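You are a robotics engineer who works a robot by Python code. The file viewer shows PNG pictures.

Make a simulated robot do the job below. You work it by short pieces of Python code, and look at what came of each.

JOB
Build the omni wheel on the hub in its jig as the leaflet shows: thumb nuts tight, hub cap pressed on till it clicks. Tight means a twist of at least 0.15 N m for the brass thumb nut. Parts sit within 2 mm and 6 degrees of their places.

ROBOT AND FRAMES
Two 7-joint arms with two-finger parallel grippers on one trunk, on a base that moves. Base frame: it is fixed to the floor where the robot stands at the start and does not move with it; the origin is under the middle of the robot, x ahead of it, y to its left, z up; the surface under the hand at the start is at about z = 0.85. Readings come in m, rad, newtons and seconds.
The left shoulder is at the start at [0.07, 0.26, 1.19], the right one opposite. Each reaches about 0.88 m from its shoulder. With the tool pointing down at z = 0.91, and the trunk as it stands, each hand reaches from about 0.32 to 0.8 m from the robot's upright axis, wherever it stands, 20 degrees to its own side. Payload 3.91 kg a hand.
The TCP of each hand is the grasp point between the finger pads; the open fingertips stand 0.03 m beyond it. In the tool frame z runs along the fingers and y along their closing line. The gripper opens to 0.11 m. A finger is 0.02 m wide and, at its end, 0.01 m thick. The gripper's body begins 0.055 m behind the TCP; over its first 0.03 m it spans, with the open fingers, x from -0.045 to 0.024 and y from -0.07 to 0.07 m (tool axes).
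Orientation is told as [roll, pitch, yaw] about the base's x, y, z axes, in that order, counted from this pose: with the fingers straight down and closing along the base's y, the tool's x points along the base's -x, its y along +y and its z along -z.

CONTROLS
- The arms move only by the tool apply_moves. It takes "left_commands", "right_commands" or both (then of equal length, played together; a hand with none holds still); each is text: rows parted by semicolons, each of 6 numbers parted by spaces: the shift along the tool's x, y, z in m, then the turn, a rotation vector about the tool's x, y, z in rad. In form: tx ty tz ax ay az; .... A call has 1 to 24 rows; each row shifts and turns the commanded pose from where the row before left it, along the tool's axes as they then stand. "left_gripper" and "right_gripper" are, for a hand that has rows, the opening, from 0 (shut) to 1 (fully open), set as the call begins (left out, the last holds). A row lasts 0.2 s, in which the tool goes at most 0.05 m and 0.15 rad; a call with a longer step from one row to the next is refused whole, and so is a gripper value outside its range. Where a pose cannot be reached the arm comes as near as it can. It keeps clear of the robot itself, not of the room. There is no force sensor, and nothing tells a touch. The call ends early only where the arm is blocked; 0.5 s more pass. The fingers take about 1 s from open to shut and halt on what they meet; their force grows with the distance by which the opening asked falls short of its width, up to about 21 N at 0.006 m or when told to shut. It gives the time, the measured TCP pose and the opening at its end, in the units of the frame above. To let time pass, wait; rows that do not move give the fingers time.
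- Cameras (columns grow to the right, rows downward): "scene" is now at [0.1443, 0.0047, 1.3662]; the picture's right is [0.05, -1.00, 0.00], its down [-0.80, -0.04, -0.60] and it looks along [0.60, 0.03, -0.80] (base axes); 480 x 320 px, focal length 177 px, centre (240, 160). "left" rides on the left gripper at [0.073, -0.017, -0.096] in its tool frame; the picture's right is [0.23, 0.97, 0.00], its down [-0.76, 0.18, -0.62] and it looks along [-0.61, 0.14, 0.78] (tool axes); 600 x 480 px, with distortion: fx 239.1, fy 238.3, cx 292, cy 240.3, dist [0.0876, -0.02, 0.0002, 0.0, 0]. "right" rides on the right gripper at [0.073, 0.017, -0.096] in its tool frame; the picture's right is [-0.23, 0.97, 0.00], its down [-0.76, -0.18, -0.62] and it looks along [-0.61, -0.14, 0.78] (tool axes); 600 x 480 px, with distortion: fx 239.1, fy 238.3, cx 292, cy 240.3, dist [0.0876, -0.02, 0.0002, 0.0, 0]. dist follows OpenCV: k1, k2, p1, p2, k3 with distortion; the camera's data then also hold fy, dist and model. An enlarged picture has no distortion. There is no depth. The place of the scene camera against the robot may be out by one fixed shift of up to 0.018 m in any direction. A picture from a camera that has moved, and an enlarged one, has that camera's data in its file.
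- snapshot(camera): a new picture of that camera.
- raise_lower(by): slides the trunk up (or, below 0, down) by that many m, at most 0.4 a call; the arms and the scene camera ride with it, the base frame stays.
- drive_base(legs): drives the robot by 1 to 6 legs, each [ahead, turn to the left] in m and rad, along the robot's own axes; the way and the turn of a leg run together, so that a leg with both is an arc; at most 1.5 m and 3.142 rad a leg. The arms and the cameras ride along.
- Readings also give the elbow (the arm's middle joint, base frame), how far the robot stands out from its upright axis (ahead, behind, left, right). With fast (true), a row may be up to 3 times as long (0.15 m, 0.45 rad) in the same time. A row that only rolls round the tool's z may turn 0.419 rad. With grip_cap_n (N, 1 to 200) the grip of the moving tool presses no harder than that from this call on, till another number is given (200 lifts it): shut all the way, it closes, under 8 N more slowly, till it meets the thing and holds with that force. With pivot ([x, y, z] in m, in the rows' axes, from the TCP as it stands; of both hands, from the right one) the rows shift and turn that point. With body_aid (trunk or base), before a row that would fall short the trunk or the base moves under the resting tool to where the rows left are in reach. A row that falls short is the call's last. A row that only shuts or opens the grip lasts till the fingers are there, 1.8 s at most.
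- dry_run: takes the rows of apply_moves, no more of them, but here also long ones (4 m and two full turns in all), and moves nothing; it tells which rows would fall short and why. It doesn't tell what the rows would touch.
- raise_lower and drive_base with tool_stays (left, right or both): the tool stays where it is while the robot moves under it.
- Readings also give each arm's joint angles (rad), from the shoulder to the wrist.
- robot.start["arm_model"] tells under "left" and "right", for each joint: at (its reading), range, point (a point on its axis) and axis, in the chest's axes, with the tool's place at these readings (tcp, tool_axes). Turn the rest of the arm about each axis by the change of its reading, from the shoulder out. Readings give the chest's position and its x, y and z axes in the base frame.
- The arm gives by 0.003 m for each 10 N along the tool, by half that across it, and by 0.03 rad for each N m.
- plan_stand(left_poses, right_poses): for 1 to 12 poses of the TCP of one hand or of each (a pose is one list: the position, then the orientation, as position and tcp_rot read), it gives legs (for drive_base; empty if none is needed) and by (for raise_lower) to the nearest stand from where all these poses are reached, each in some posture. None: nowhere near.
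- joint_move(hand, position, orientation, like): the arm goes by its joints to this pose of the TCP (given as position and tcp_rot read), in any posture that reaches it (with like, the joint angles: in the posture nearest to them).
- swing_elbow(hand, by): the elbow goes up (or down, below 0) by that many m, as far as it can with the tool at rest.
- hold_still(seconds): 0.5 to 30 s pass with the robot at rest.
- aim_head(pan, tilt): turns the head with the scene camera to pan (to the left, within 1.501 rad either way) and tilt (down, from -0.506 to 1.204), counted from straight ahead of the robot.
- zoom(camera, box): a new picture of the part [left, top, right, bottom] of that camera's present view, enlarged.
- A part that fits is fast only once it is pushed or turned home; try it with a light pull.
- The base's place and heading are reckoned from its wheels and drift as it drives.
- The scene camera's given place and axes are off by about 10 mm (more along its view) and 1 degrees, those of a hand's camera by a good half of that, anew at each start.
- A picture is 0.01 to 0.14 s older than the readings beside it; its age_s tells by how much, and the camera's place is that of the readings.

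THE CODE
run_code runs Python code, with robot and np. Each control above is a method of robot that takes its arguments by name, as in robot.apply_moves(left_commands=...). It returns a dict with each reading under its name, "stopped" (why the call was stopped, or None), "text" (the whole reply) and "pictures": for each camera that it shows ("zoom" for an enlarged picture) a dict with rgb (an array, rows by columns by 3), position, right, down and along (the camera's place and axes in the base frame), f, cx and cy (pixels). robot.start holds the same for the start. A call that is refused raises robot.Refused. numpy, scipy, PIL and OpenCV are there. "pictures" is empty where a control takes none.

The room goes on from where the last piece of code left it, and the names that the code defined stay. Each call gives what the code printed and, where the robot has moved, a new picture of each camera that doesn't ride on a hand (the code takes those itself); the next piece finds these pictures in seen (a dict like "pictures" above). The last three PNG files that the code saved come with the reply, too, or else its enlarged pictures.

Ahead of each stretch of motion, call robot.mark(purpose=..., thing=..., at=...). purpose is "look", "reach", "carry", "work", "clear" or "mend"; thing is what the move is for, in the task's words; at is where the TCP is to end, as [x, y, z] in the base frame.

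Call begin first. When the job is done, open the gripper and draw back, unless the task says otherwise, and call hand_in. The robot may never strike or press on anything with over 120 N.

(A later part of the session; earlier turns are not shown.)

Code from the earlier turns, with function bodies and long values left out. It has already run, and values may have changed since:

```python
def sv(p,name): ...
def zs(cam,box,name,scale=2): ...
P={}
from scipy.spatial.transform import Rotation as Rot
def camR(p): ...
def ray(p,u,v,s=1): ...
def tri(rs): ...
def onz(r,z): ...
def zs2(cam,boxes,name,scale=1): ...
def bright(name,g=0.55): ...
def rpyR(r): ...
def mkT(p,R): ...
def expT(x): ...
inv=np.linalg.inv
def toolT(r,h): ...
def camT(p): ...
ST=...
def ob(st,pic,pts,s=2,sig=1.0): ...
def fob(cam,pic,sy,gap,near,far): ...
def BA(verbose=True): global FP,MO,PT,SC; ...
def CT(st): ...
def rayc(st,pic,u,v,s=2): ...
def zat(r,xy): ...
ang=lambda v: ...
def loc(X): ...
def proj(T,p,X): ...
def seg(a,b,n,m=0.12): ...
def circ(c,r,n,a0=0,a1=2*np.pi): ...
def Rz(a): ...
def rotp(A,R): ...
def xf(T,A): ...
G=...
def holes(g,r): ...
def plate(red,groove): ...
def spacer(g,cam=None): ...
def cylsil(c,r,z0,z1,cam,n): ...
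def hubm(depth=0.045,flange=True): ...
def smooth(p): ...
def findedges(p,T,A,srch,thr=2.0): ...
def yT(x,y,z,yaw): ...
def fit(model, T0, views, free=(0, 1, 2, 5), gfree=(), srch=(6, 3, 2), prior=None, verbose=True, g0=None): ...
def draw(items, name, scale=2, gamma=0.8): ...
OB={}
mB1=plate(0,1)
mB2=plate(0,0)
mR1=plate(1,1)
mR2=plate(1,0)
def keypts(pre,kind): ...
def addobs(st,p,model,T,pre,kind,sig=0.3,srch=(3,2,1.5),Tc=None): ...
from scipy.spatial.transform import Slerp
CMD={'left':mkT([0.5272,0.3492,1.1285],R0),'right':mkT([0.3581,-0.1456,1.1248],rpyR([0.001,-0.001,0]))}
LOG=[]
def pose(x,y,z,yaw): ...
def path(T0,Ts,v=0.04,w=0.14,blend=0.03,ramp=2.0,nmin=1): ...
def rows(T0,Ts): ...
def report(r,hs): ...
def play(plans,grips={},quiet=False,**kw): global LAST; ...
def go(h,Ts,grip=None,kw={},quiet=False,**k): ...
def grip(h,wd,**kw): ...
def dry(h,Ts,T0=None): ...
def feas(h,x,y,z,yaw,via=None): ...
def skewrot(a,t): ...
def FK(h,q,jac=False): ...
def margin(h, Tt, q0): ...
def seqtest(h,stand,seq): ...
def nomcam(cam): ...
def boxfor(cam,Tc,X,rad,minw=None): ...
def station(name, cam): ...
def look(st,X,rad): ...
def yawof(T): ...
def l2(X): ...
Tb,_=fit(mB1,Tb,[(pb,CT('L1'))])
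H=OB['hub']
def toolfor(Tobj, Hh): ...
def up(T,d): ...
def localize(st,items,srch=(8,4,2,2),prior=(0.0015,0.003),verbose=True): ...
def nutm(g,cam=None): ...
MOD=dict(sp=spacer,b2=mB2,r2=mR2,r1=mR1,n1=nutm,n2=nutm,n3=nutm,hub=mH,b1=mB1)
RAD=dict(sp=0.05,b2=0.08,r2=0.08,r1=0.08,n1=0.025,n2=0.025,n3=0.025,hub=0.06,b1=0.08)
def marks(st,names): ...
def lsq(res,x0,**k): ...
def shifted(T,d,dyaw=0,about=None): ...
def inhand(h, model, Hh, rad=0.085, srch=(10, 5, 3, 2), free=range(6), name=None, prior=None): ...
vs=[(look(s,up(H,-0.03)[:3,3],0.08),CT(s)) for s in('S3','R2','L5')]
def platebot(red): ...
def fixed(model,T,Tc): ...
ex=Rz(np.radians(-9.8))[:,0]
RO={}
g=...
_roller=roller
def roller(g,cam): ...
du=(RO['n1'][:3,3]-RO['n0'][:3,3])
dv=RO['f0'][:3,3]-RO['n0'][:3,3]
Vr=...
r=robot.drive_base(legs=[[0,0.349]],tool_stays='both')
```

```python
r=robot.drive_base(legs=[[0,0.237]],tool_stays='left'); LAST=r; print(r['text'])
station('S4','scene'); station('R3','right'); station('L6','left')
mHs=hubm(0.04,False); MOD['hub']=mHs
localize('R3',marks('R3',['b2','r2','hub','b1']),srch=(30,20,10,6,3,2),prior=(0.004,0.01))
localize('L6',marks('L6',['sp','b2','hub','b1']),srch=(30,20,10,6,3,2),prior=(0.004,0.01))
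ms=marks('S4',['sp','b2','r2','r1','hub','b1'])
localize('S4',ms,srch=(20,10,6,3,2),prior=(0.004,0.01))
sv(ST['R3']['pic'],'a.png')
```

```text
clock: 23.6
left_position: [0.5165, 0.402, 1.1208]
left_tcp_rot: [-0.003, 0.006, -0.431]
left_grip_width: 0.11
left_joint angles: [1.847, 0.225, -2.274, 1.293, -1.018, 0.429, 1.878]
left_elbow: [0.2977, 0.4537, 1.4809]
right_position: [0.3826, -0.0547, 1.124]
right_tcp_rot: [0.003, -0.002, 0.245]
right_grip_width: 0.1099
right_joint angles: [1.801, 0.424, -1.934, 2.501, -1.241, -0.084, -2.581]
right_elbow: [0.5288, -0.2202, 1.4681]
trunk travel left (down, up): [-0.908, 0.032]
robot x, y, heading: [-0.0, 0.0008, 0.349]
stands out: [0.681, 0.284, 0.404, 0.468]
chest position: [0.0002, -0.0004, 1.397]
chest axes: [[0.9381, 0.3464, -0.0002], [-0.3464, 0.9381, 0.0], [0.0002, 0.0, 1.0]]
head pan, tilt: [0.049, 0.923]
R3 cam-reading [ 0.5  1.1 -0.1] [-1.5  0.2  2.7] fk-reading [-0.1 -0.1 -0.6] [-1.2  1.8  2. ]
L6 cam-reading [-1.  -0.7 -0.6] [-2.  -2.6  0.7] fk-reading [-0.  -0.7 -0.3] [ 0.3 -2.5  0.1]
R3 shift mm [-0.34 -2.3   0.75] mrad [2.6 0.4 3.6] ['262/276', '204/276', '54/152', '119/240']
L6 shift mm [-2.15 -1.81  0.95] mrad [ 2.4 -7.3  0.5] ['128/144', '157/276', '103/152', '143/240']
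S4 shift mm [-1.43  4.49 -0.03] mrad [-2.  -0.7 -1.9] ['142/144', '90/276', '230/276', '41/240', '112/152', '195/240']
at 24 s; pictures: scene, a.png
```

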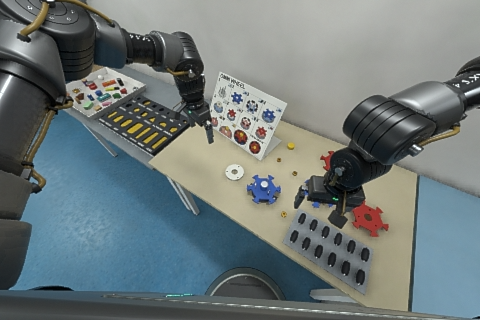

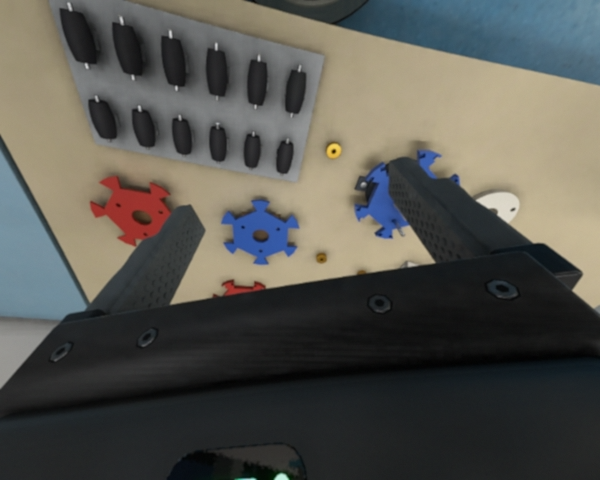

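```python
CMD['right']=mkT([0.3825,-0.0562,1.1245],rpyR([0.002,-0.002,0.247]))
CMD['left']=mkT([0.5155,0.4008,1.1212],rpyR([-0.002,0.002,-0.431]))
B1=yT(*OB['b1'][:2,3],0.8893,np.radians(-9.5))
def seat(Tpl,red,k,dz=0):
    # roller's place in pocket k; its x runs along the axis
    th=np.radians(60*k+(0 if red else 30)); return Tpl@mkT(Rz(th)@[0.06335,0,dz],Rz(th+np.pi/2))
def nearyaw(y,ref,per=180): return y+per*np.round((ref-y)/per)
def pickpose(n,dz=0,ref=-190): 
    T=RO[n]; return pose(T[0,3],T[1,3],T[2,3]+0.0294-0.0027+dz,nearyaw(yawof(T),ref))
plan1=[('f3',1),('f4',0),('f5',2),('n3',5),('n4',3),('n5',4)]
via=[pose(0.40,-0.13,1.02,-90)]
for n,k in plan1:
    S=seat(B1,0,k); y=nearyaw(yawof(S),-190)
    print(n,k,S[:2,3],round(y),dry('right',via+[pickpose(n,0.04),pickpose(n),pickpose(n,0.08),pose(*S[:2,3],0.98,y),pose(*S[:2,3],0.918,y)]))
```

```text
f3 1 [0.5074 0.1839] -190 every row is in reach
f4 0 [0.5563 0.1436] -250 every row is in reach
f5 2 [0.448  0.1617] -129 every row is in reach
n3 5 [0.5458 0.0811] -130 every row is in reach
n4 3 [0.4376 0.0992] -250 every row is in reach
n5 4 [0.4865 0.0589] -190 every row is in reach
at 24 s; pictures: scene
```

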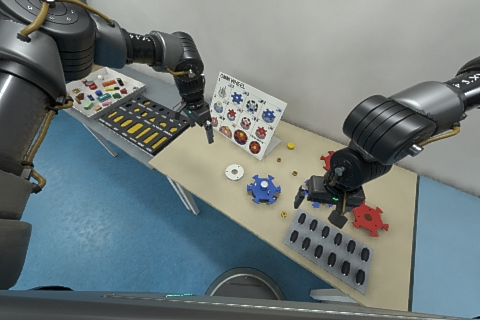

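```python
robot.mark(purpose='reach',thing='roller 1 for the blue plate',at=list(pickpose('f3')[:3,3]))
r=go('right',[pose(0.41,-0.14,1.02,-90),pickpose('f3',0.035)],grip=0.038,w=0.145)
p=station('R4','right'); sv(p,'a.png')
for n in RO: MOD[n]=roller; RAD[n]=0.035; OB[n]=RO[n]
mk=marks('R4',['f1','f2','f3','f4','f5','n2','n3','n4'][:5])
```

```text
right t 29.9 pos [ 0.4156 -0.2008  0.9289] rot [0.0, -0.007, 2.966] grip 0.038 | err mm [ 0.1  0.5 -0.5] mrad [ 1.  7. -3.] q [1.311, 0.899, -2.133, 2.154, -0.972, -0.529, 0.091] stop None
R4 cam-reading [0.7 0.5 0.6] [1.3 0.5 3.4] fk-reading [-0.4  1.5  0.6] [0.1 0.3 1.1]
at 30 s; pictures: scene, a.png
```

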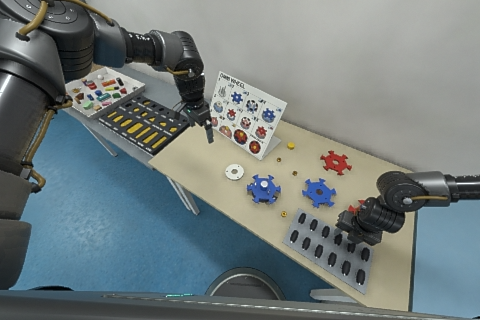

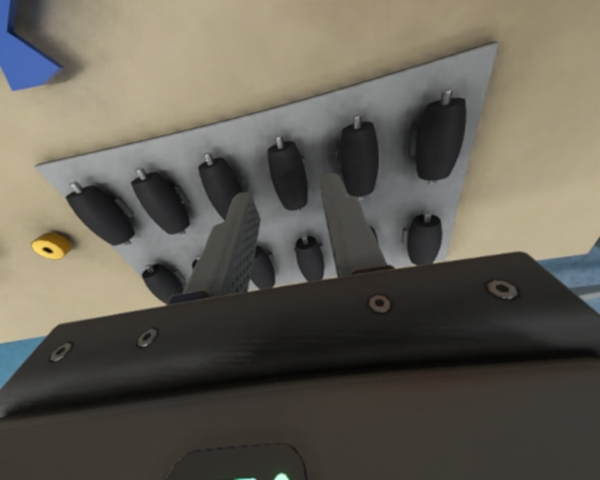

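```python
mk=marks('R4',['f0','f1','f2','f3','f4','f5','n0','n3','n5','n1'][:9])
localize('R4',mk,srch=(30,20,10,6,3,2),prior=(0.003,0.006))
print('true-cmd',(SC['R4'][:3,3]-CMD['right'][:3,3])*1000,Rot.from_matrix(SC['R4'][:3,:3]@CMD['right'][:3,:3].T).as_rotvec()*1000)
pf=robot.zoom(camera='right',box=[210,130,360,250])['pictures']['zoom']; P['Rf3']=pf
def fingers(gap):
    def f(g,cam=None):
        L=[]
        for s in(1,-1):
            y=s*(gap/2+FP[1]); L+=[seg([FP[0],y,FP[2]],[-FP[0],y,FP[2]],5,0),seg([FP[0],y,FP[2]],[FP[0],y,FP[2]-0.02],5,0),seg([FP[0],y,FP[2]],[FP[0],y+s*0.01,FP[2]],3,0)]
        return np.vstack(L)
    return f
draw([(pf,CT('R4'),[(roller,RO['f3'],None),(fingers(0.038),SC['R4'],None)])],'a.png',gamma=0.55)
```

```text
R4 shift mm [ 1.4  -0.63  0.99] mrad [-2.8  0.1  0.5] ['26/40', '23/40', '21/40', '31/40', '27/40', '19/40', '23/40', '30/40', '23/40']
true-cmd [ 1.4957 -0.1142  0.4613] [-1.5663  6.9531 -2.1288]
at 30 s; pictures: a.png
```

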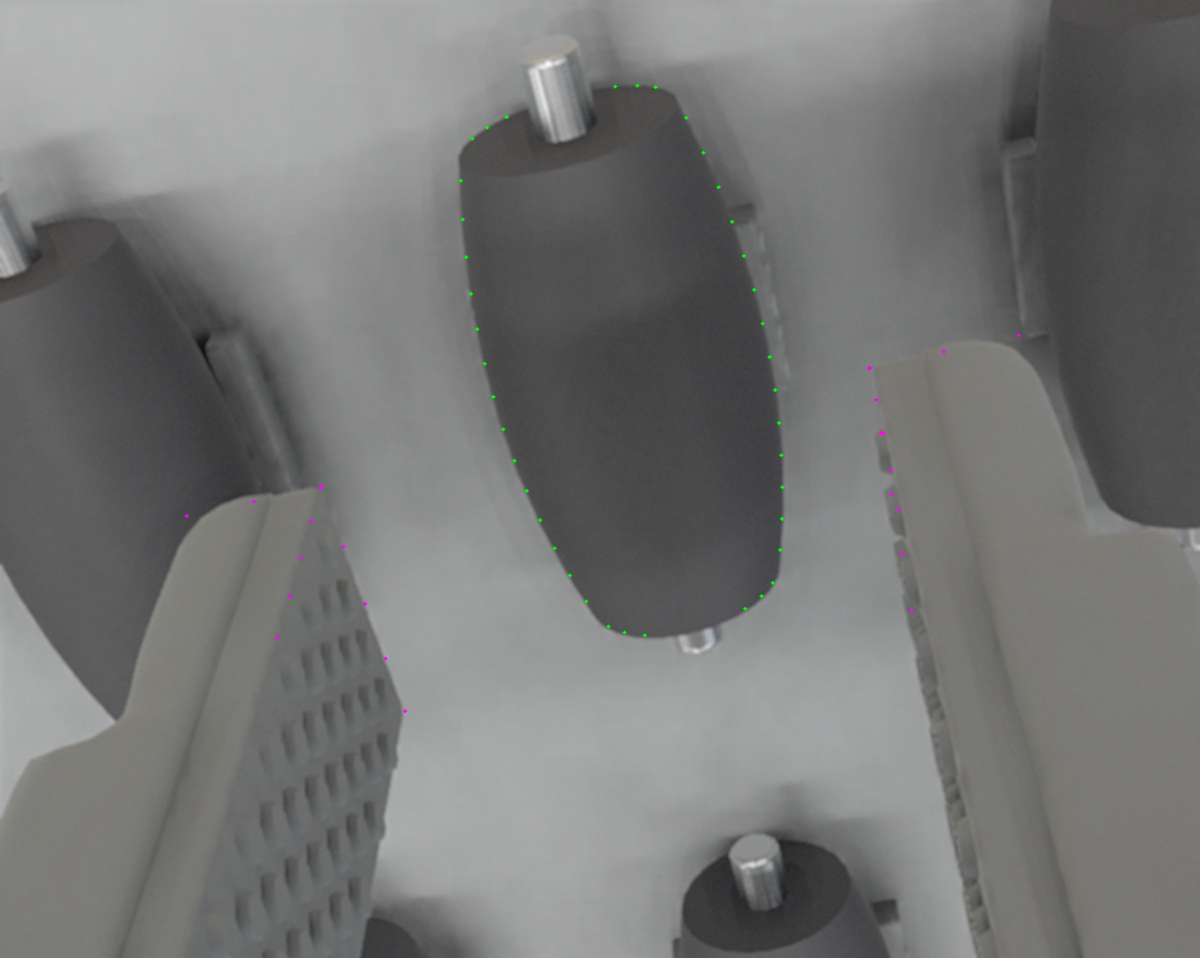

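```python
BIAS=[]
def rebase(h,T,tilt=0.7):
    D=T[:3,:3]@CMD[h][:3,:3].T; rv=Rot.from_matrix(D).as_rotvec(); BIAS.append((h,CMD[h].copy(),T.copy()))
    print('true-cmd mm',((T[:3,3]-CMD[h][:3,3])*1000).round(2),'mrad',(rv*1000).round(1))
    rv[:2]*=tilt; CMD[h]=mkT(T[:3,3],Rot.from_rotvec(rv).as_matrix()@CMD[h][:3,:3])
rebase('right',SC['R4'])
r=go('right',[pickpose('f3')],v=0.02)
r=grip('right',0)
HR0=mkT([0,0,0.0267],np.eye(3))
HR,p=inhand('right',roller,HR0,rad=0.036,srch=(25,14,8,4,2),free=(0,1,2,4,5),prior=[0.002,0.0003,0.002,0.01,0.02,0.02])
draw([(p,MO['right'],[(roller,HR,None),(fingers(r['right_grip_width']),np.eye(4),None)])],'a.png',gamma=0.55)
```

```text
true-cmd mm [ 1.5  -0.11  0.46] mrad [-1.6  7.  -2.1]
right t 31.1 pos [ 0.4127 -0.1999  0.8939] rot [-0.005, 0.001, 2.969] grip 0.038 | err mm [-2.8  1.4 -0.5] mrad [ 5. -2.  0.] q [1.215, 0.878, -2.128, 2.063, -0.881, -0.571, 0.0] stop None
right t 31.8 pos [ 0.4129 -0.1999  0.8938] rot [-0.005, 0.001, 2.969] grip 0.0221 | err mm [-2.6  1.4 -0.6] mrad [ 5. -2.  0.] q [1.215, 0.878, -2.128, 2.063, -0.881, -0.569, 0.0] stop None
in hand mm [ 0.99  0.03 25.8 ] change deg [ 0.   -0.39 -0.27]
at 32 s; pictures: scene, a.png
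```

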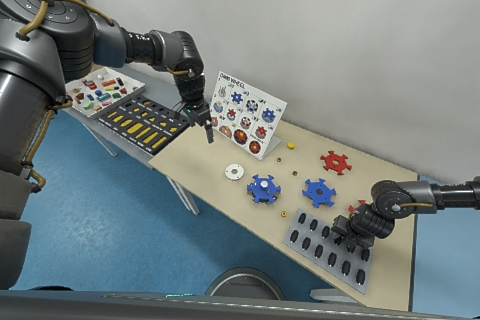

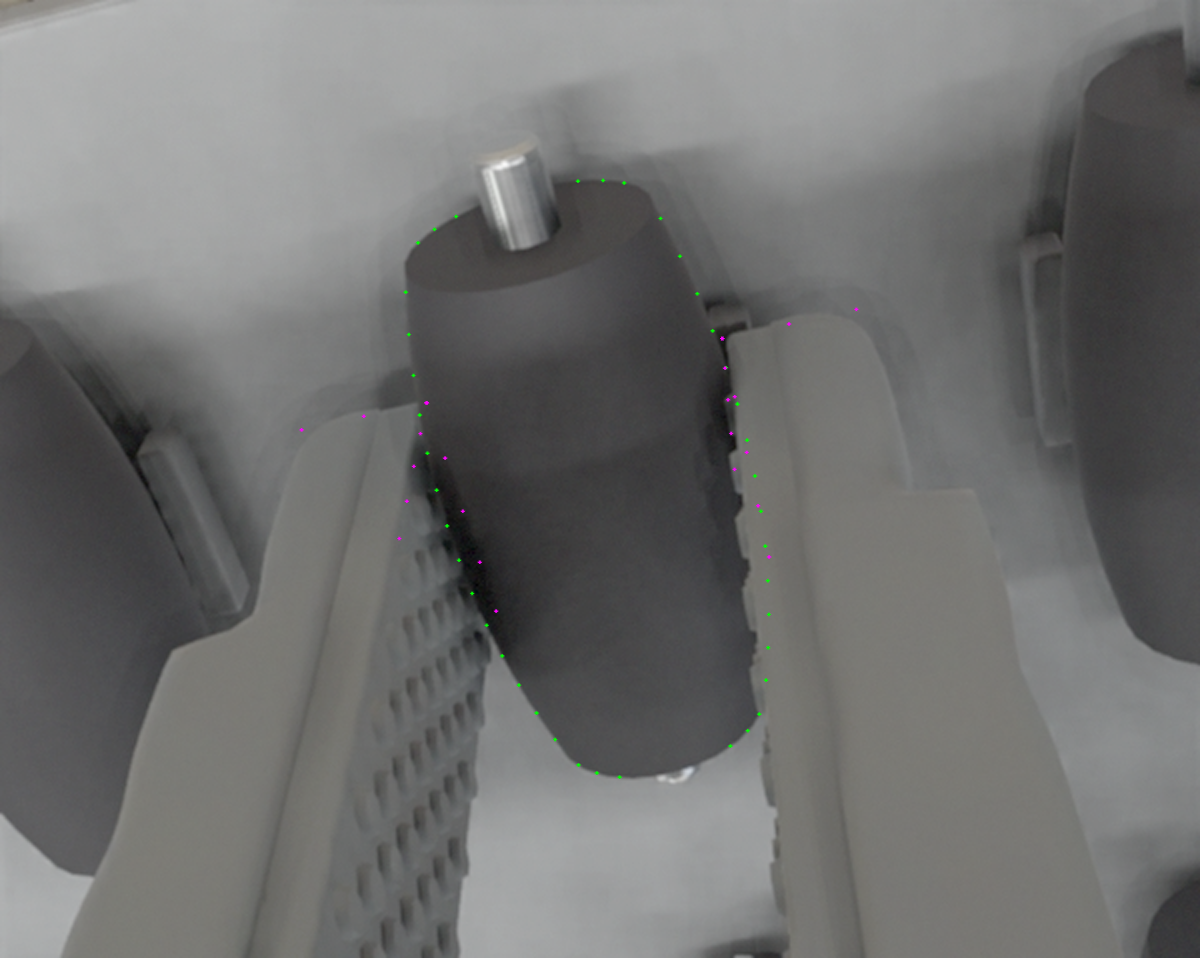

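```python
OCC=[]
def box(T,lo,hi): return (inv(T),np.array(lo,float),np.array(hi,float))
def gripboxes(T,gap):
    L=[box(T,[-0.05,-0.085,-0.12],[0.027,0.085,-0.052])]
    for s in(1,-1):
        for z0,z1,t,w in((0.004,0.0305,0.0105,0.0108),(-0.04,0.008,0.02,0.012),(-0.06,-0.034,0.03,0.02)):
            y=sorted([s*(gap/2-0.0005),s*(gap/2+t)]); L.append(box(T,[-w,y[0],z0],[w,y[1],z1]))
    return L
def rolbox(T): return [box(T,[-0.0213,-0.011,-0.011],[0.0213,0.011,0.011]),box(T,[-0.028,-0.0025,-0.0025],[0.028,0.0025,0.0025])]
def hubboxes(Hh): 
    return [box(Hh@yT(0,0,0,a),[-0.0155,-0.009,-0.06],[0.0155,0.009,-0.004]) for a in(0,1.047,2.094)]+[box(Hh@yT(0,0,0,a),[0.033,-0.003,-0.06],[0.039,0.003,0]) for a in(0,2.094,4.189)]
def visible(c,X,occ):
    ok=np.ones(len(X),bool)
    for Ti,lo,hi in occ:
        o=Ti[:3,:3]@c+Ti[:3,3]; d=X@Ti[:3,:3].T+Ti[:3,3]-o; d[np.abs(d)<1e-9]=1e-9
        t0=(lo-o)/d;t1=(hi-o)/d; a=np.minimum(t0,t1).max(1); b=np.maximum(t0,t1).min(1)
        ok&=~((a<b)&(a<0.998)&(b>0))
    return ok
_fe=findedges
def findedges(p,T,A,srch,thr=2.0):
    e,n,ok=_fe(p,T,A,srch,thr)
    return e,n,ok&visible(T[:3,3],A[:,:3],OCC)&(((A[:,:3]-T[:3,3])@T[:3,2])>0.01)
def slotted(red):
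    base=plate(red,1)
    def f(g,cam=None):
        L=np.vstack([seg([r_,s*0.022,0],[r_,s*0.0285,0],3,0.25) for s in(1,-1) for r_ in(0.0606,0.0661)]+[seg([0.0606,s*0.0285,0],[0.0661,s*0.0285,0],3,0.25) for s in(1,-1)])
        return np.vstack([base(g)[:6*28]]+[rotp(L,Rz(np.radians(60*k+(0 if red else 30)))) for k in range(6)])
    return f
_c={}
def cached(m):
    A=m(G); return lambda g,cam=None:A
mS={0:cached(slotted(0)),1:cached(slotted(1))}
PLACED=[]; NS=[10]
def newst(cam):
    NS[0]+=1; n=cam[0].upper()+str(NS[0]); p=robot.snapshot(camera=cam)['pictures'][cam]
    if cam=='scene': T=camT(p)
    else:
        Tr=toolT(LAST,cam); T=CMD[cam].copy()
    ST[n]=dict(cam=cam,T=T,pic=p,r=LAST); SC[n]=T.copy(); return n
def pocketcheck(Tpl,red,k,HR,name=None,srch=(24,14,8,4,2),held=True):
    st=newst('right'); S=seat(Tpl,red,k)
    OCC[:]=gripboxes(CMD['right'],LAST['right_grip_width'])+(rolbox(CMD['right']@HR) if held else [])+hubboxes(H)+sum([rolbox(t) for t in PLACED],[])
    p1=look(st,Tpl[:3,3],0.08); p2=look(st,S[:3,3],0.045)
    localize(st,[(p1,mS[red],Tpl),(p2,mS[red],Tpl)],srch=srch,prior=(0.003,0.005)); OCC[:]=[]
    if held:
        Tr,_=fit(roller,HR,[(p2,MO['right'])],free=(0,1,2,4,5),srch=(6,3,2),prior=[0.002,0.0003,0.002,0.01,0.02,0.02],verbose=False)
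        D=inv(S)@SC[st]@Tr; ax=D[:3,0]*np.sign(D[0,0])
        print('in hand',(Tr[:3,3]*1000).round(2),'| roller vs seat: axial %.2f radial %.2f up %.2f mm, yaw %.2f pitch %.2f deg'%(D[0,3]*1000,-D[1,3]*1000,D[2,3]*1000,np.degrees(ax[1]),np.degrees(ax[2])))
    else: Tr=HR
    if name: draw([(p2,CT(st),[(mS[red],Tpl,None)]+([(roller,SC[st]@Tr,None)] if held else []))],name,2 if name=='big.png' else 1,gamma=0.6)
    return st,Tr
def rolltool(S,HR,dz):
    y=nearyaw(yawof(S),np.degrees(np.arctan2(-CMD['right'][1,0],-CMD['right'][0,0]))-360*(CMD['right'][1,0]<0)*0)
    return y
def toolyaw(T,ref=-190): return nearyaw(np.degrees(np.arctan2(-T[1,0],-T[0,0])),ref,360)
def overseat(S,HR,tipdz):
    # upright tool that holds the roller over its seat, the fingertips tipdz above the plate's top
    y=nearyaw(yawof(S)+np.degrees(np.arctan2(HR[1,0],HR[0,0])),-190); T=pose(0,0,0,y)
    T[:3,3]=S[:3,3]-T[:3,:3]@HR[:3,3]; T[2,3]=S[2,3]+FP[2]+tipdz; return T
def carryroller(Tpl,red,k,HR,zc):
    S=seat(Tpl,red,k); Tt=overseat(S,HR,0.012)
    robot.mark(purpose='carry',thing='roller into its slots in the %s plate'%('red' if red else 'blue'),at=list(up(Tt,-0.011)[:3,3]))
    a=CMD['right'].copy(); a[2,3]=0.945; b=Tt.copy(); b[2,3]=zc
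    m=mkT(a[:3,3]+0.35*(b[:3,3]-a[:3,3]),Slerp([0,1],Rot.from_matrix([a[:3,:3],b[:3,:3]]))(0.45).as_matrix()); m[2,3]=zc
    return go('right',[a,m,b,Tt],blend=0.025)
r=carryroller(B1,0,1,HR,0.985)
st,HR=pocketcheck(B1,0,1,HR,'big.png')
```

```text
right t 35.3 pos [0.5045 0.1884 0.9323] rot [-0.006, 0.005, 2.976] grip 0.0221 | err mm [-1.9  4.3  1.6] mrad [ 5. -6.  5.] q [1.354, -0.143, -2.026, 1.012, -1.096, 0.026, 0.159] stop None
R11 shift mm [-0.71  3.38  2.09] mrad [ 3.2 -5.   5.1] ['129/276', '22/276']
in hand [ 0.82  0.01 26.16] | roller vs seat: axial 1.31 radial 3.34 up 17.31 mm, yaw 0.21 pitch 0.28 deg
at 35 s; pictures: scene, big.png
```

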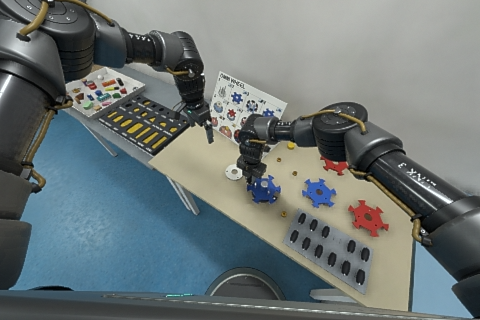

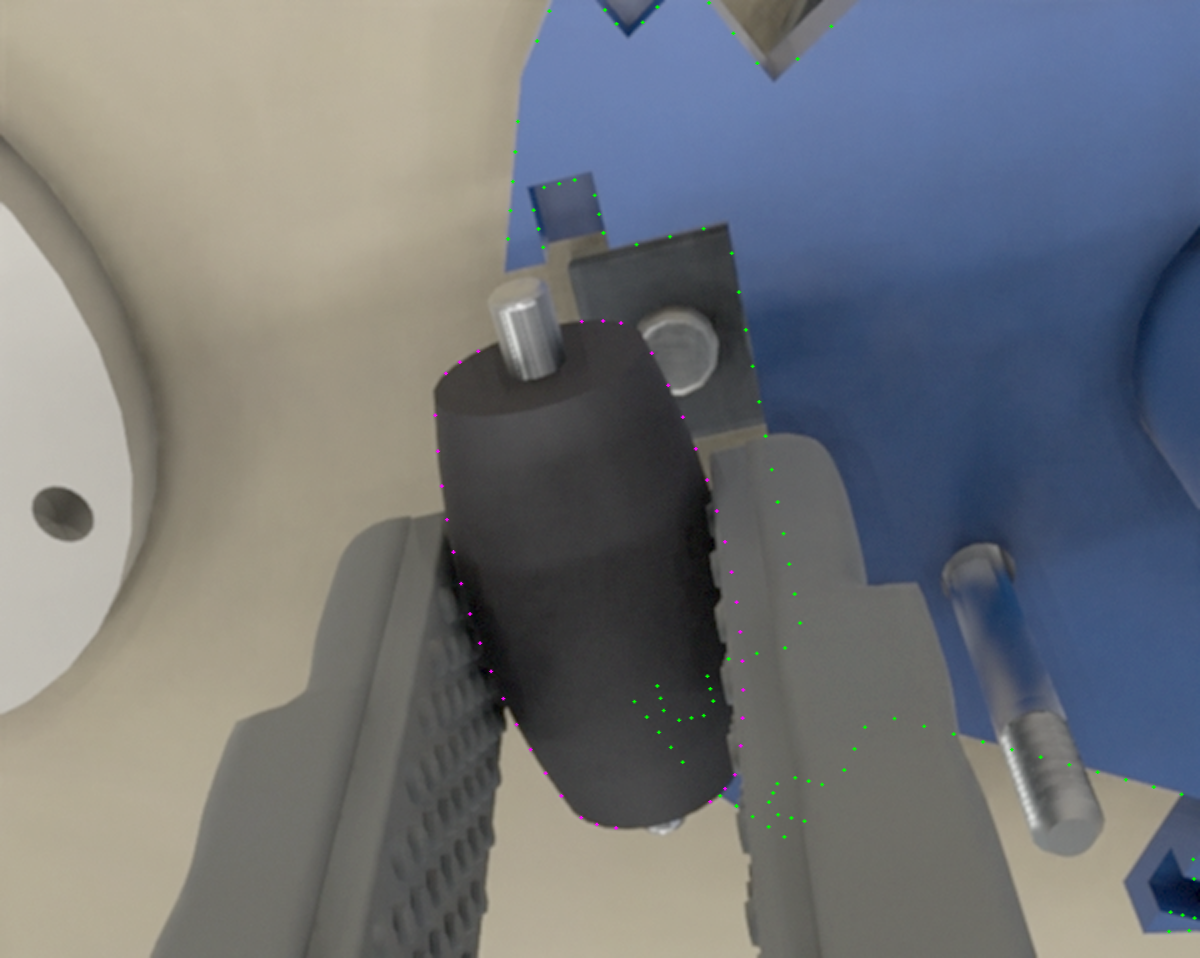

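```python
rebase('right',SC[st],tilt=0.8)
S=seat(B1,0,1)
r=go('right',[overseat(S,HR,0.0065)],v=0.005)
st,HR=pocketcheck(B1,0,1,HR,'a.png',srch=(12,8,4,2))
```

```text
true-cmd mm [-0.71  3.38  2.09] mrad [ 3.2 -5.   5.1]
right t 36.3 pos [0.5064 0.1837 0.9254] rot [0.001, -0.004, 2.967] grip 0.0221 | err mm [-0.2 -0.3  0.2] mrad [-0.  4. -6.] q [1.34, -0.136, -2.032, 0.997, -1.089, 0.033, 0.15] stop None
R12 shift mm [ 0.88 -1.68  0.77] mrad [ 0.8  4.2 -4.5] ['128/276', '26/276']
in hand [ 0.84  0.02 26.1 ] | roller vs seat: axial -1.06 radial -1.51 up 10.54 mm, yaw -0.18 pitch 1.00 deg
at 36 s; pictures: scene, a.png
```

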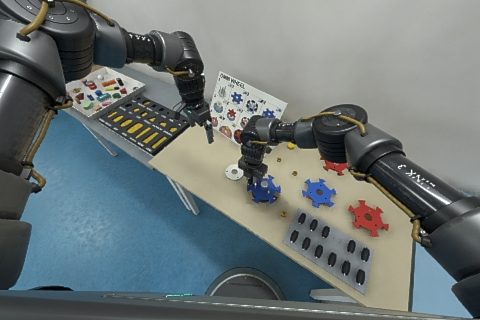

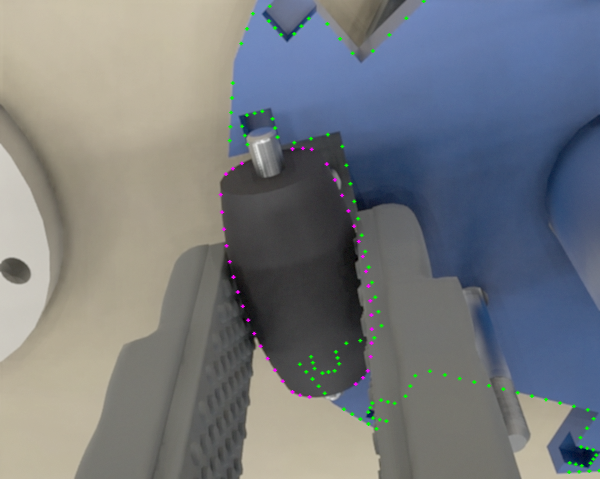

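```python
def JW(h,r):
    C=mkT(r['chest position'],np.array(r['chest axes']).T); T,J,_=FK(h,r[h+'_joint angles'],True); R=C[:3,:3]
    return C@T,np.vstack([R@J[:3],R@J[3:]])
def dvec(A,B): return np.r_[B[:3,3]-A[:3,3],Rot.from_matrix(B[:3,:3]@A[:3,:3].T).as_rotvec()]
r1,r2=ST['R11']['r'],ST['R12']['r']
T,J=JW('right',r2); Jp=np.linalg.pinv(J); nul=np.linalg.svd(J)[2][-1]
print(J.round(2)); print('null',nul)
print('down 10mm',Jp@[0,0,-10,0,0,0])
dq=(np.array(r2['right_joint angles'])-r1['right_joint angles'])*1000; print('dq read',dq,'-> dx',J@dq)
dt=dvec(SC['R11'],SC['R12'])*1000; dc=dvec(ST['R11']['T'],ST['R12']['T'])*1000
print('dx vision',dt); 
e=dvec(CMD['right'],SC['R12'])*1000; print('extra',e,'dq extra',Jp@e,'dq cmd',Jp@(dt-e))
print(r1['chest position'],r2['chest position'],r1['chest axes'],r2['chest axes'])
for (r,c) in LOG[-6:]:
    print(r['clock'],r['chest position'],r['chest axes'][2],r['robot x, y, heading'],(dvec(c['right'],JW('right',r)[0])*1000).round(1),(dvec(c['right'],toolT(r,'right'))*1000).round(1))
```

```text
[[ 0.44  0.43 -0.13 -0.35  0.01 -0.19  0.  ]
 [ 0.16 -0.44  0.33  0.03  0.27  0.    0.  ]
 [ 0.47 -0.06  0.18 -0.02 -0.    0.   -0.  ]
 [ 0.35 -0.21  0.86 -0.02  1.    0.02 -0.  ]
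 [-0.94 -0.08  0.46  0.46 -0.02  1.   -0.  ]
 [-0.   -0.97 -0.23  0.89  0.03 -0.   -1.  ]]
null [ 0.2389 -0.0955 -0.6155  0.1818  0.4193  0.426   0.4058]
down 10mm [-18.936   -9.7095 -13.1726 -31.8739  15.1758   2.6852 -15.3377]
dq read [-14.   7.  -6. -15.   7.   7.  -9.] -> dx [ 1.5942 -5.8889 -7.7235 -4.078   9.6891 -9.531 ]
dx vision [ 1.7561 -5.0973 -6.8138 -2.3273  9.215  -8.1496]
extra [ 0.8847 -1.6762  0.7717  0.8402  4.1661 -4.4513] dq extra [ 1.4589  6.4005  3.0791  4.6498 -0.912   2.4432  1.6121] dq cmd [-13.6738   0.2737  -8.6602 -18.7069   8.6163   5.1173 -10.916 ]
[-0.0011, 0.0002, 1.3965] [-0.0008, 0.0001, 1.3965] [[0.9382, 0.346, -0.0002], [-0.346, 0.9382, -0.0002], [0.0001, 0.0003, 1.0]] [[0.9382, 0.3461, -0.0003], [-0.3461, 0.9382, 0.0], [0.0003, 0.0001, 1.0]]
27.0 [0.0002, -0.0004, 1.3966] [0.0002, 0.0, 1.0] [-0.0, 0.0008, 0.347] [ 0.8  1.3 -0.9  3.7  4.3  3.7] [2.6 2.3 0.3 2.1 2.9 1. ]
29.9 [-0.0005, 0.0009, 1.3961] [0.0002, 0.0, 1.0] [-0.0, 0.0008, 0.347] [-0.3  2.   0.1  1.3  7.2 -1.5] [ 0.1  0.5 -0.5  1.2  6.9 -2.6]
31.1 [-0.0005, 0.0008, 1.3961] [0.0002, -0.0001, 1.0] [-0.0, 0.0008, 0.347] [-2.1  2.7 -0.5  5.  -3.9 -1.5] [-2.8  1.4 -0.5  4.8 -1.8  0.4]
31.8 [-0.0005, 0.0008, 1.3961] [0.0002, 0.0, 1.0] [-0.0, 0.0008, 0.347] [-2.5  2.7 -0.5  5.3 -1.9 -1.5] [-2.6  1.4 -0.6  4.8 -1.8  0.4]
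35.3 [-0.0011, 0.0002, 1.3965] [0.0001, 0.0003, 1.0] [-0.0, 0.0008, 0.347] [-4.2  4.4  1.1  3.5 -6.6  6.5] [-1.9  4.3  1.6  5.1 -5.9  4.9]
36.3 [-0.0008, 0.0001, 1.3965] [0.0003, 0.0001, 1.0] [-0.0, 0.0008, 0.347] [-2.5 -1.3 -1.2 -0.4  3.4 -4.4] [-0.2 -0.3  0.2 -0.3  4.1 -5.6]
at 36 s; pictures: none, as the robot has not moved
```

```python
def rebase(h,T,tilt=0.0,yaw=1.0):
    D=T[:3,:3]@CMD[h][:3,:3].T; rv=Rot.from_matrix(D).as_rotvec(); BIAS.append((h,CMD[h].copy(),T.copy()))
    rv[:2]*=tilt; rv[2]*=yaw; CMD[h]=mkT(T[:3,3],Rot.from_rotvec(rv).as_matrix()@CMD[h][:3,:3])
rebase('right',SC[st],tilt=0,yaw=0)
r=go('right',[overseat(S,HR,0.0062)],v=0.001)
st,HR=pocketcheck(B1,0,1,HR,None,srch=(12,8,4,2))
```

```text
right t 37.6 pos [0.5048 0.1861 0.9226] rot [0.001, -0.002, 2.965] grip 0.0221 | err mm [-1.8  2.1 -2.3] mrad [-1.  2. -6.] q [1.335, -0.145, -2.033, 0.984, -1.087, 0.033, 0.148] stop None
R13 shift mm [ 0.05  0.19 -0.91] mrad [ 1.3  3.6 -9.8] ['124/276', '27/276']
in hand [ 0.81 -0.   26.15] | roller vs seat: axial 0.11 radial 0.22 up 8.51 mm, yaw -0.53 pitch 1.05 deg
at 38 s; pictures: scene, 465_zoom.png, 466_zoom.png
```

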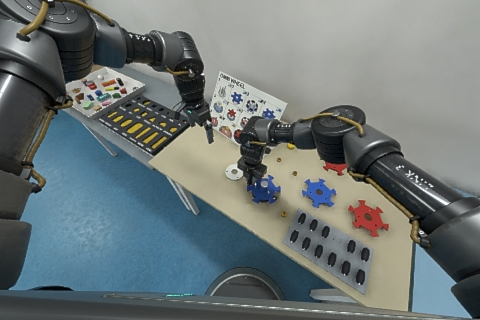

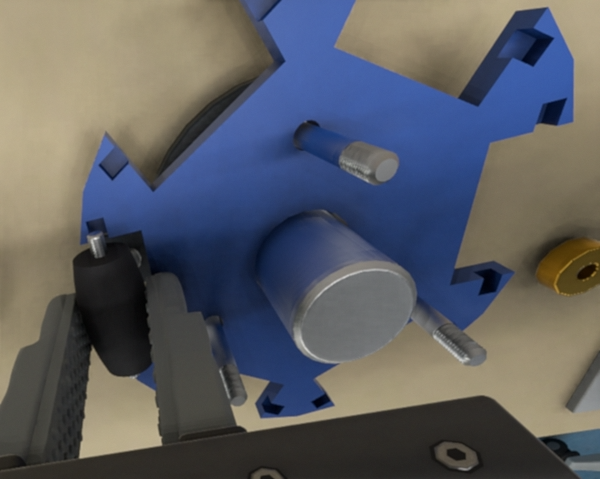

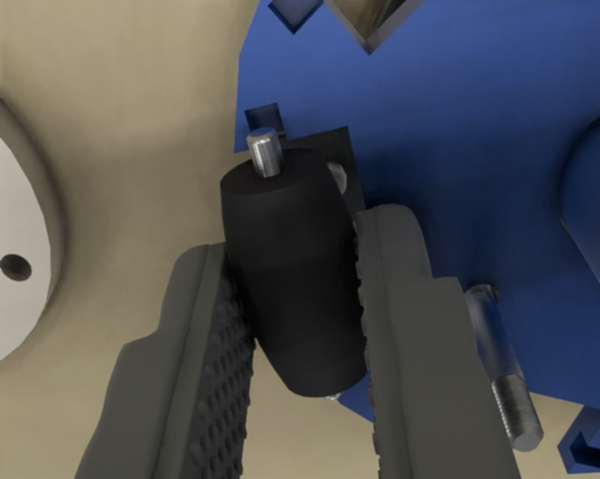

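```python
rebase('right',SC[st],tilt=0,yaw=0)
r=go('right',[overseat(S,HR,0.0006)],v=0.003)
st,HR=pocketcheck(B1,0,1,HR,'a.png',srch=(12,8,4,2))
```

```text
right t 38.5 pos [0.5051 0.1855 0.9194] rot [0.001, -0.002, 2.965] grip 0.0221 | err mm [-1.5  1.5  0.1] mrad [-1.  2. -6.] q [1.328, -0.148, -2.037, 0.97, -1.082, 0.035, 0.141] stop None
R14 shift mm [0.37 0.26 1.45] mrad [ -0.6   2.4 -15.5] ['122/276', '20/276']
in hand [ 0.79  0.02 26.2 ] | roller vs seat: axial -0.25 radial 0.25 up 5.23 mm, yaw -0.86 pitch 1.05 deg
at 39 s; pictures: scene, a.png
```

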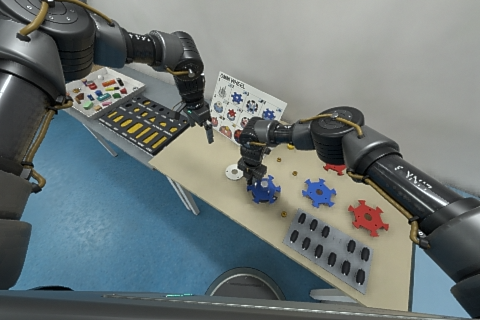

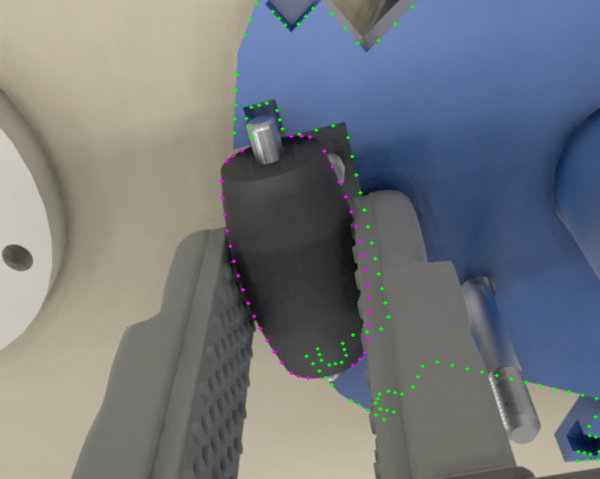

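```python
sl=newst('left'); SC[sl]=SC['L6'].copy(); ST[sl]['T']=SC['L6'].copy()
OCC[:]=gripboxes(SC[st],0.0221)+rolbox(SC[st]@HR)
localize(sl,marks(sl,['sp','b2','hub']),srch=(6,3,2))
pl=look(sl,B1[:3,3],0.08)
OCC+=hubboxes(H)
Tn,_=fit(mS[0],B1,[(pl,CT(sl))],free=(0,1,5),srch=(4,2,2)); OCC[:]=[]
p2=look(sl,S[:3,3],0.04)
Tr,_=fit(roller,SC[st]@HR,[(p2,CT(sl))],free=(0,2,4),srch=(4,2,2)); print((SC[st]@HR)[:3,3])
draw([(p2,CT(sl),[(mS[0],Tn,None),(roller,SC[st]@HR,None)])],'a.png',gamma=0.55)
p=robot.zoom(camera='right',box=[235,115,335,195])['pictures']['zoom']
draw([(p,CT(st),[(mS[0],B1,None),(roller,SC[st]@HR,None)])],'b.png',gamma=0.55)
```

```text
L15 shift mm [1.23 0.74 0.16] mrad [-2.2  6.5  0.1] ['137/144', '18/276', '0/152']
 fit pos [0.4972 0.1209 0.8893] rpy deg [ 0.    0.   -8.71] n 89 inl 85 med 0.27 {}
 fit pos [0.5074 0.1841 0.8947] rpy deg [179.8    1.82 -10.36] n 27 inl 9 med 1.36 {}
[0.5077 0.1841 0.8945]
at 39 s; pictures: a.png, b.png
```

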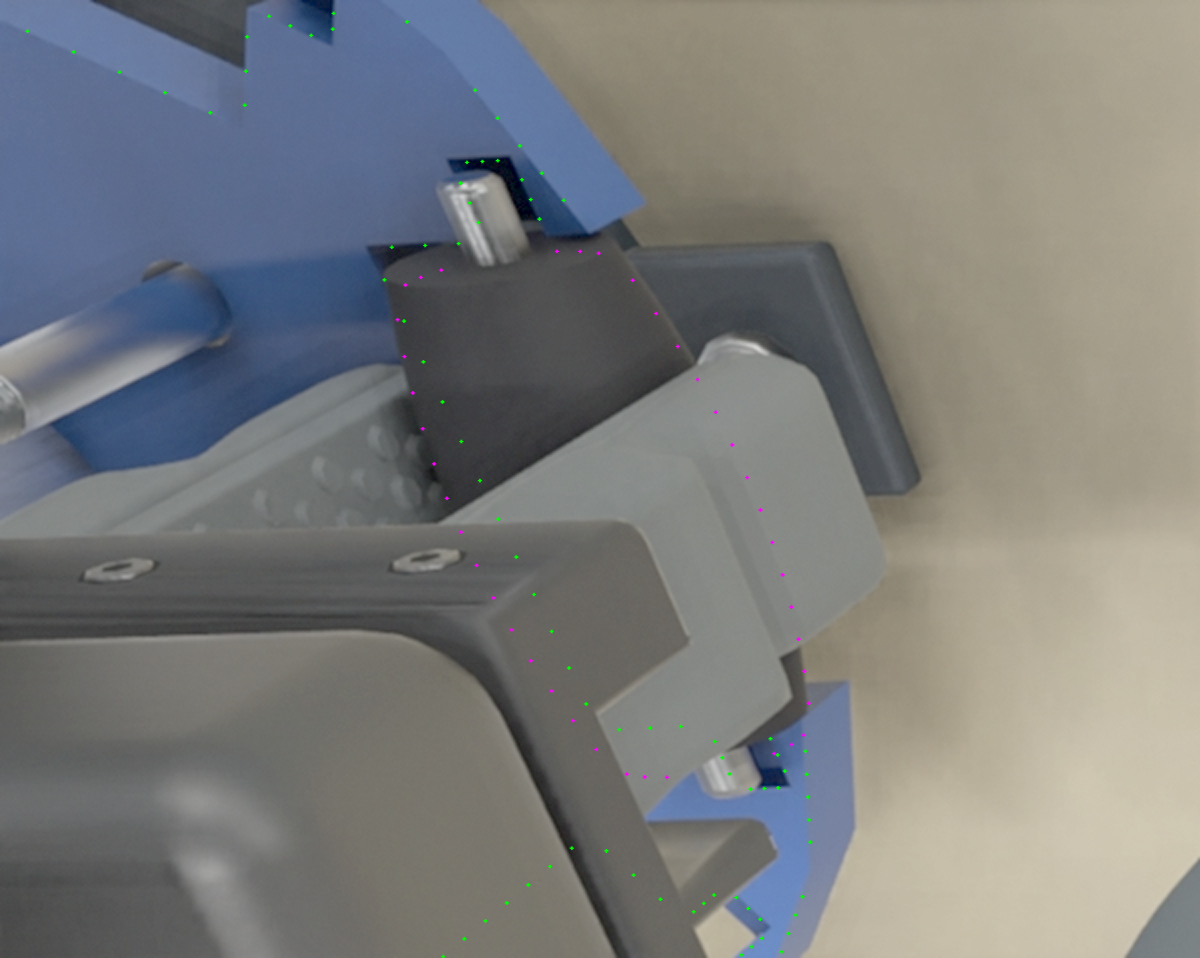

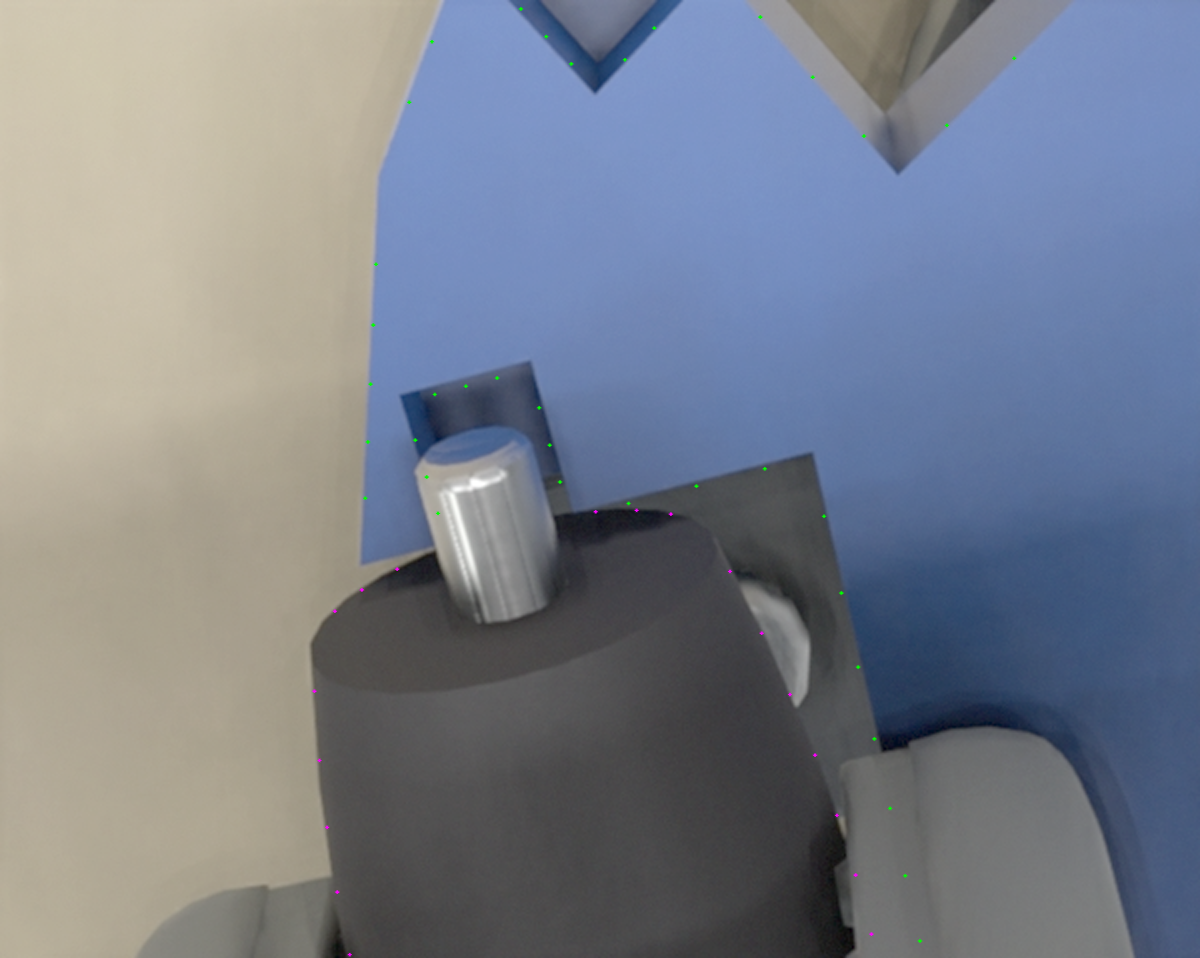

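```python
def jointdims(st,items,keys,srch=(5,3,2,2),extra=None):
    T0=SC[st]; M=MO[ST[st]['cam']]; x=np.zeros(6+len(keys))
    def gg(x): return dict(G,**{k:G[k]+v for k,v in zip(keys,x[6:])})
    def AA(x):
        Tc=T0@expT(x)@M; return Tc,[xf(T,m(gg(x),(inv(T)@Tc)[:3,3])) for p,m,T in items]
    for s in srch:
        Tc,A=AA(x); E=[findedges(p,Tc,a,s) for (p,m,T),a in zip(items,A)]
        def res(x):
            Tc,A=AA(x); return np.concatenate([((proj(Tc,p,a[:,:3])-e)*n).sum(1)[ok] for (p,m,T),a,(e,n,ok) in zip(items,A,E)])
        o=lsq(res,x,loss='cauchy',f_scale=0.5); x=o.x
    print('pose',(x[:6]*1000).round(2),{k:round(float(gg(x)[k])*1000,2) for k in keys},'med',np.median(np.abs(o.fun)).round(2),len(o.fun)); return gg(x),T0@expT(x)
OCC[:]=gripboxes(SC['R4'],0.038)
g,T4=jointdims('R4',[m for m in mk if m[0] is not None],('rl','r0','r1')); OCC[:]=[]
g2,_=jointdims('R4',[(P['Rf3'],roller,RO['f3'])]+[m for m in mk if m[0] is not None][:6],('rl','r0','r1'))
OCC[:]=hubboxes(H)+gripboxes(SC[st],0.0221)+rolbox(SC[st]@HR)
p1=look(st,B1[:3,3],0.08)
jointdims(st,[(p1,slotted(0),B1)],('ap','pw','tip')); OCC[:]=[]
p2=look(st,S[:3,3],0.04)
for gg in(G,g):
    OCC[:]=gripboxes(np.eye(4),0.0235)
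    fit(roller,HR,[(p2,MO['right'])],free=(0,1,2,4,5),srch=(6,3,2),prior=[0.002,0.0003,0.002,0.01,0.02,0.02],g0=gg)
OCC[:]=[]
```

```text
pose [ 0.24  0.02 -0.24 -0.13 -0.74 -0.54] {'rl': 20.97, 'r0': 11.92, 'r1': 8.89} med 0.27 242
pose [-0.01  0.04 -0.23  0.06  3.04 -0.53] {'rl': 20.96, 'r0': 11.91, 'r1': 8.88} med 0.22 274
pose [-0.15  0.02 -0.15  0.82  1.75 -0.1 ] {'ap': 49.75, 'pw': 22.09, 'tip': 70.12} med 0.16 130
 fit pos [0.0009 0.0001 0.0259] rpy deg [ 0.   -0.43 -0.24] n 32 inl 27 med 0.07 {}
 fit pos [ 0.0004 -0.0001  0.0269] rpy deg [ 0.   -0.86 -0.32] n 30 inl 28 med 0.07 {}
at 39 s; pictures: 480_zoom.png, 481_zoom.png
```

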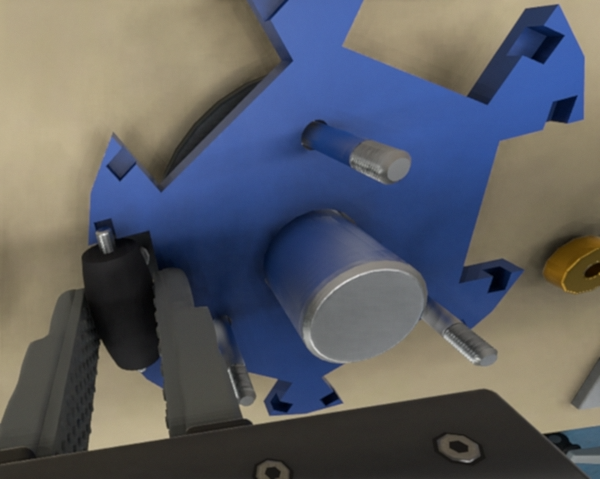

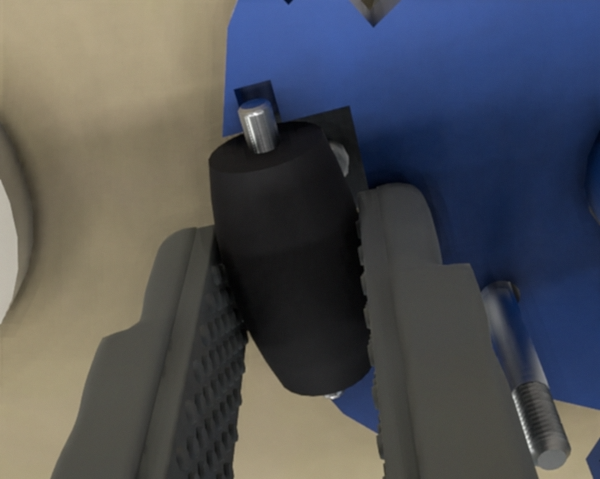

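```python
G.update(rl=0.0210,r0=0.01197,r1=0.00894,ap=0.0498,pw=0.02205)
mS={0:cached(slotted(0)),1:cached(slotted(1))}
for n in RO: RO[n][2,3]=0.8677
st,HR=pocketcheck(B1,0,1,HR,None,srch=(6,4,2))
rebase('right',SC[st],tilt=0,yaw=0.4)
r=go('right',[overseat(S,HR,0.0005)],v=0.002)
st,HR=pocketcheck(B1,0,1,HR,None,srch=(8,4,2))
robot.mark(purpose='clear',thing='roller 1',at=list(up(CMD['right'],0.03)[:3,3]))
r=grip('right',0.030)
def seated(Tpl,red,k,name='a.png'):
    S=seat(Tpl,red,k,-0.003); PLACED.append(S)
    st,_=pocketcheck(Tpl,red,k,None,None,srch=(12,8,4,2),held=False); p=look(st,S[:3,3],0.04)
    OCC[:]=gripboxes(SC[st],LAST['right_grip_width'])
    Tr,_=fit(roller,S,[(p,CT(st))],free=(0,1,2,3,4,5),srch=(20,10,5,3,2),prior=[0.003]*3+[0.03]*3,verbose=False); OCC[:]=[]
    D=inv(seat(Tpl,red,k))@Tr; ax=D[:3,0]
    print('SEATED? axial %.2f radial %.2f up %.2f mm, yaw %.2f pitch %.2f'%(D[0,3]*1000,-D[1,3]*1000,D[2,3]*1000,np.degrees(ax[1]),np.degrees(ax[2])))
    if name: draw([(p,CT(st),[(mS[red],Tpl,None),(roller,Tr,None)])],name,1,gamma=0.6)
    return st,D
st,D=seated(B1,0,1)
```

```text
R16 shift mm [0.26 0.28 1.46] mrad [ -0.8   1.2 -15.3] ['128/276', '26/276']
in hand [ 0.11 -0.16 27.57] | roller vs seat: axial 0.52 radial 0.45 up 3.86 mm, yaw -0.73 pitch 1.53 deg
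right t 39.2 pos [0.5051 0.1856 0.9193] rot [0.0, 0.0, 2.968] grip 0.0221 | err mm [-2.1  1.9  0.1] mrad [-0. -0. -0.] q [1.328, -0.148, -2.037, 0.972, -1.082, 0.033, 0.141] stop None
R17 shift mm [-0.44  0.41  1.62] mrad [  3.    0.1 -12.6] ['128/276', '21/276']
in hand [ 0.09 -0.19 27.66] | roller vs seat: axial 0.54 radial 0.44 up 3.83 mm, yaw -0.62 pitch 1.82 deg
right t 39.9 pos [0.5047 0.1852 0.9193] rot [0.0, 0.0, 2.97] grip 0.0294 | err mm [-2.5  1.5  0.1] mrad [-0. -0.  2.] q [1.328, -0.148, -2.037, 0.972, -1.084, 0.033, 0.141] stop None
R18 shift mm [-0.49  0.57  1.57] mrad [  0.4   0.2 -12.2] ['150/276', '43/276']
SEATED? axial 1.80 radial -0.34 up -3.87 mm, yaw -0.37 pitch -5.33
at 40 s; pictures: scene, a.png
```

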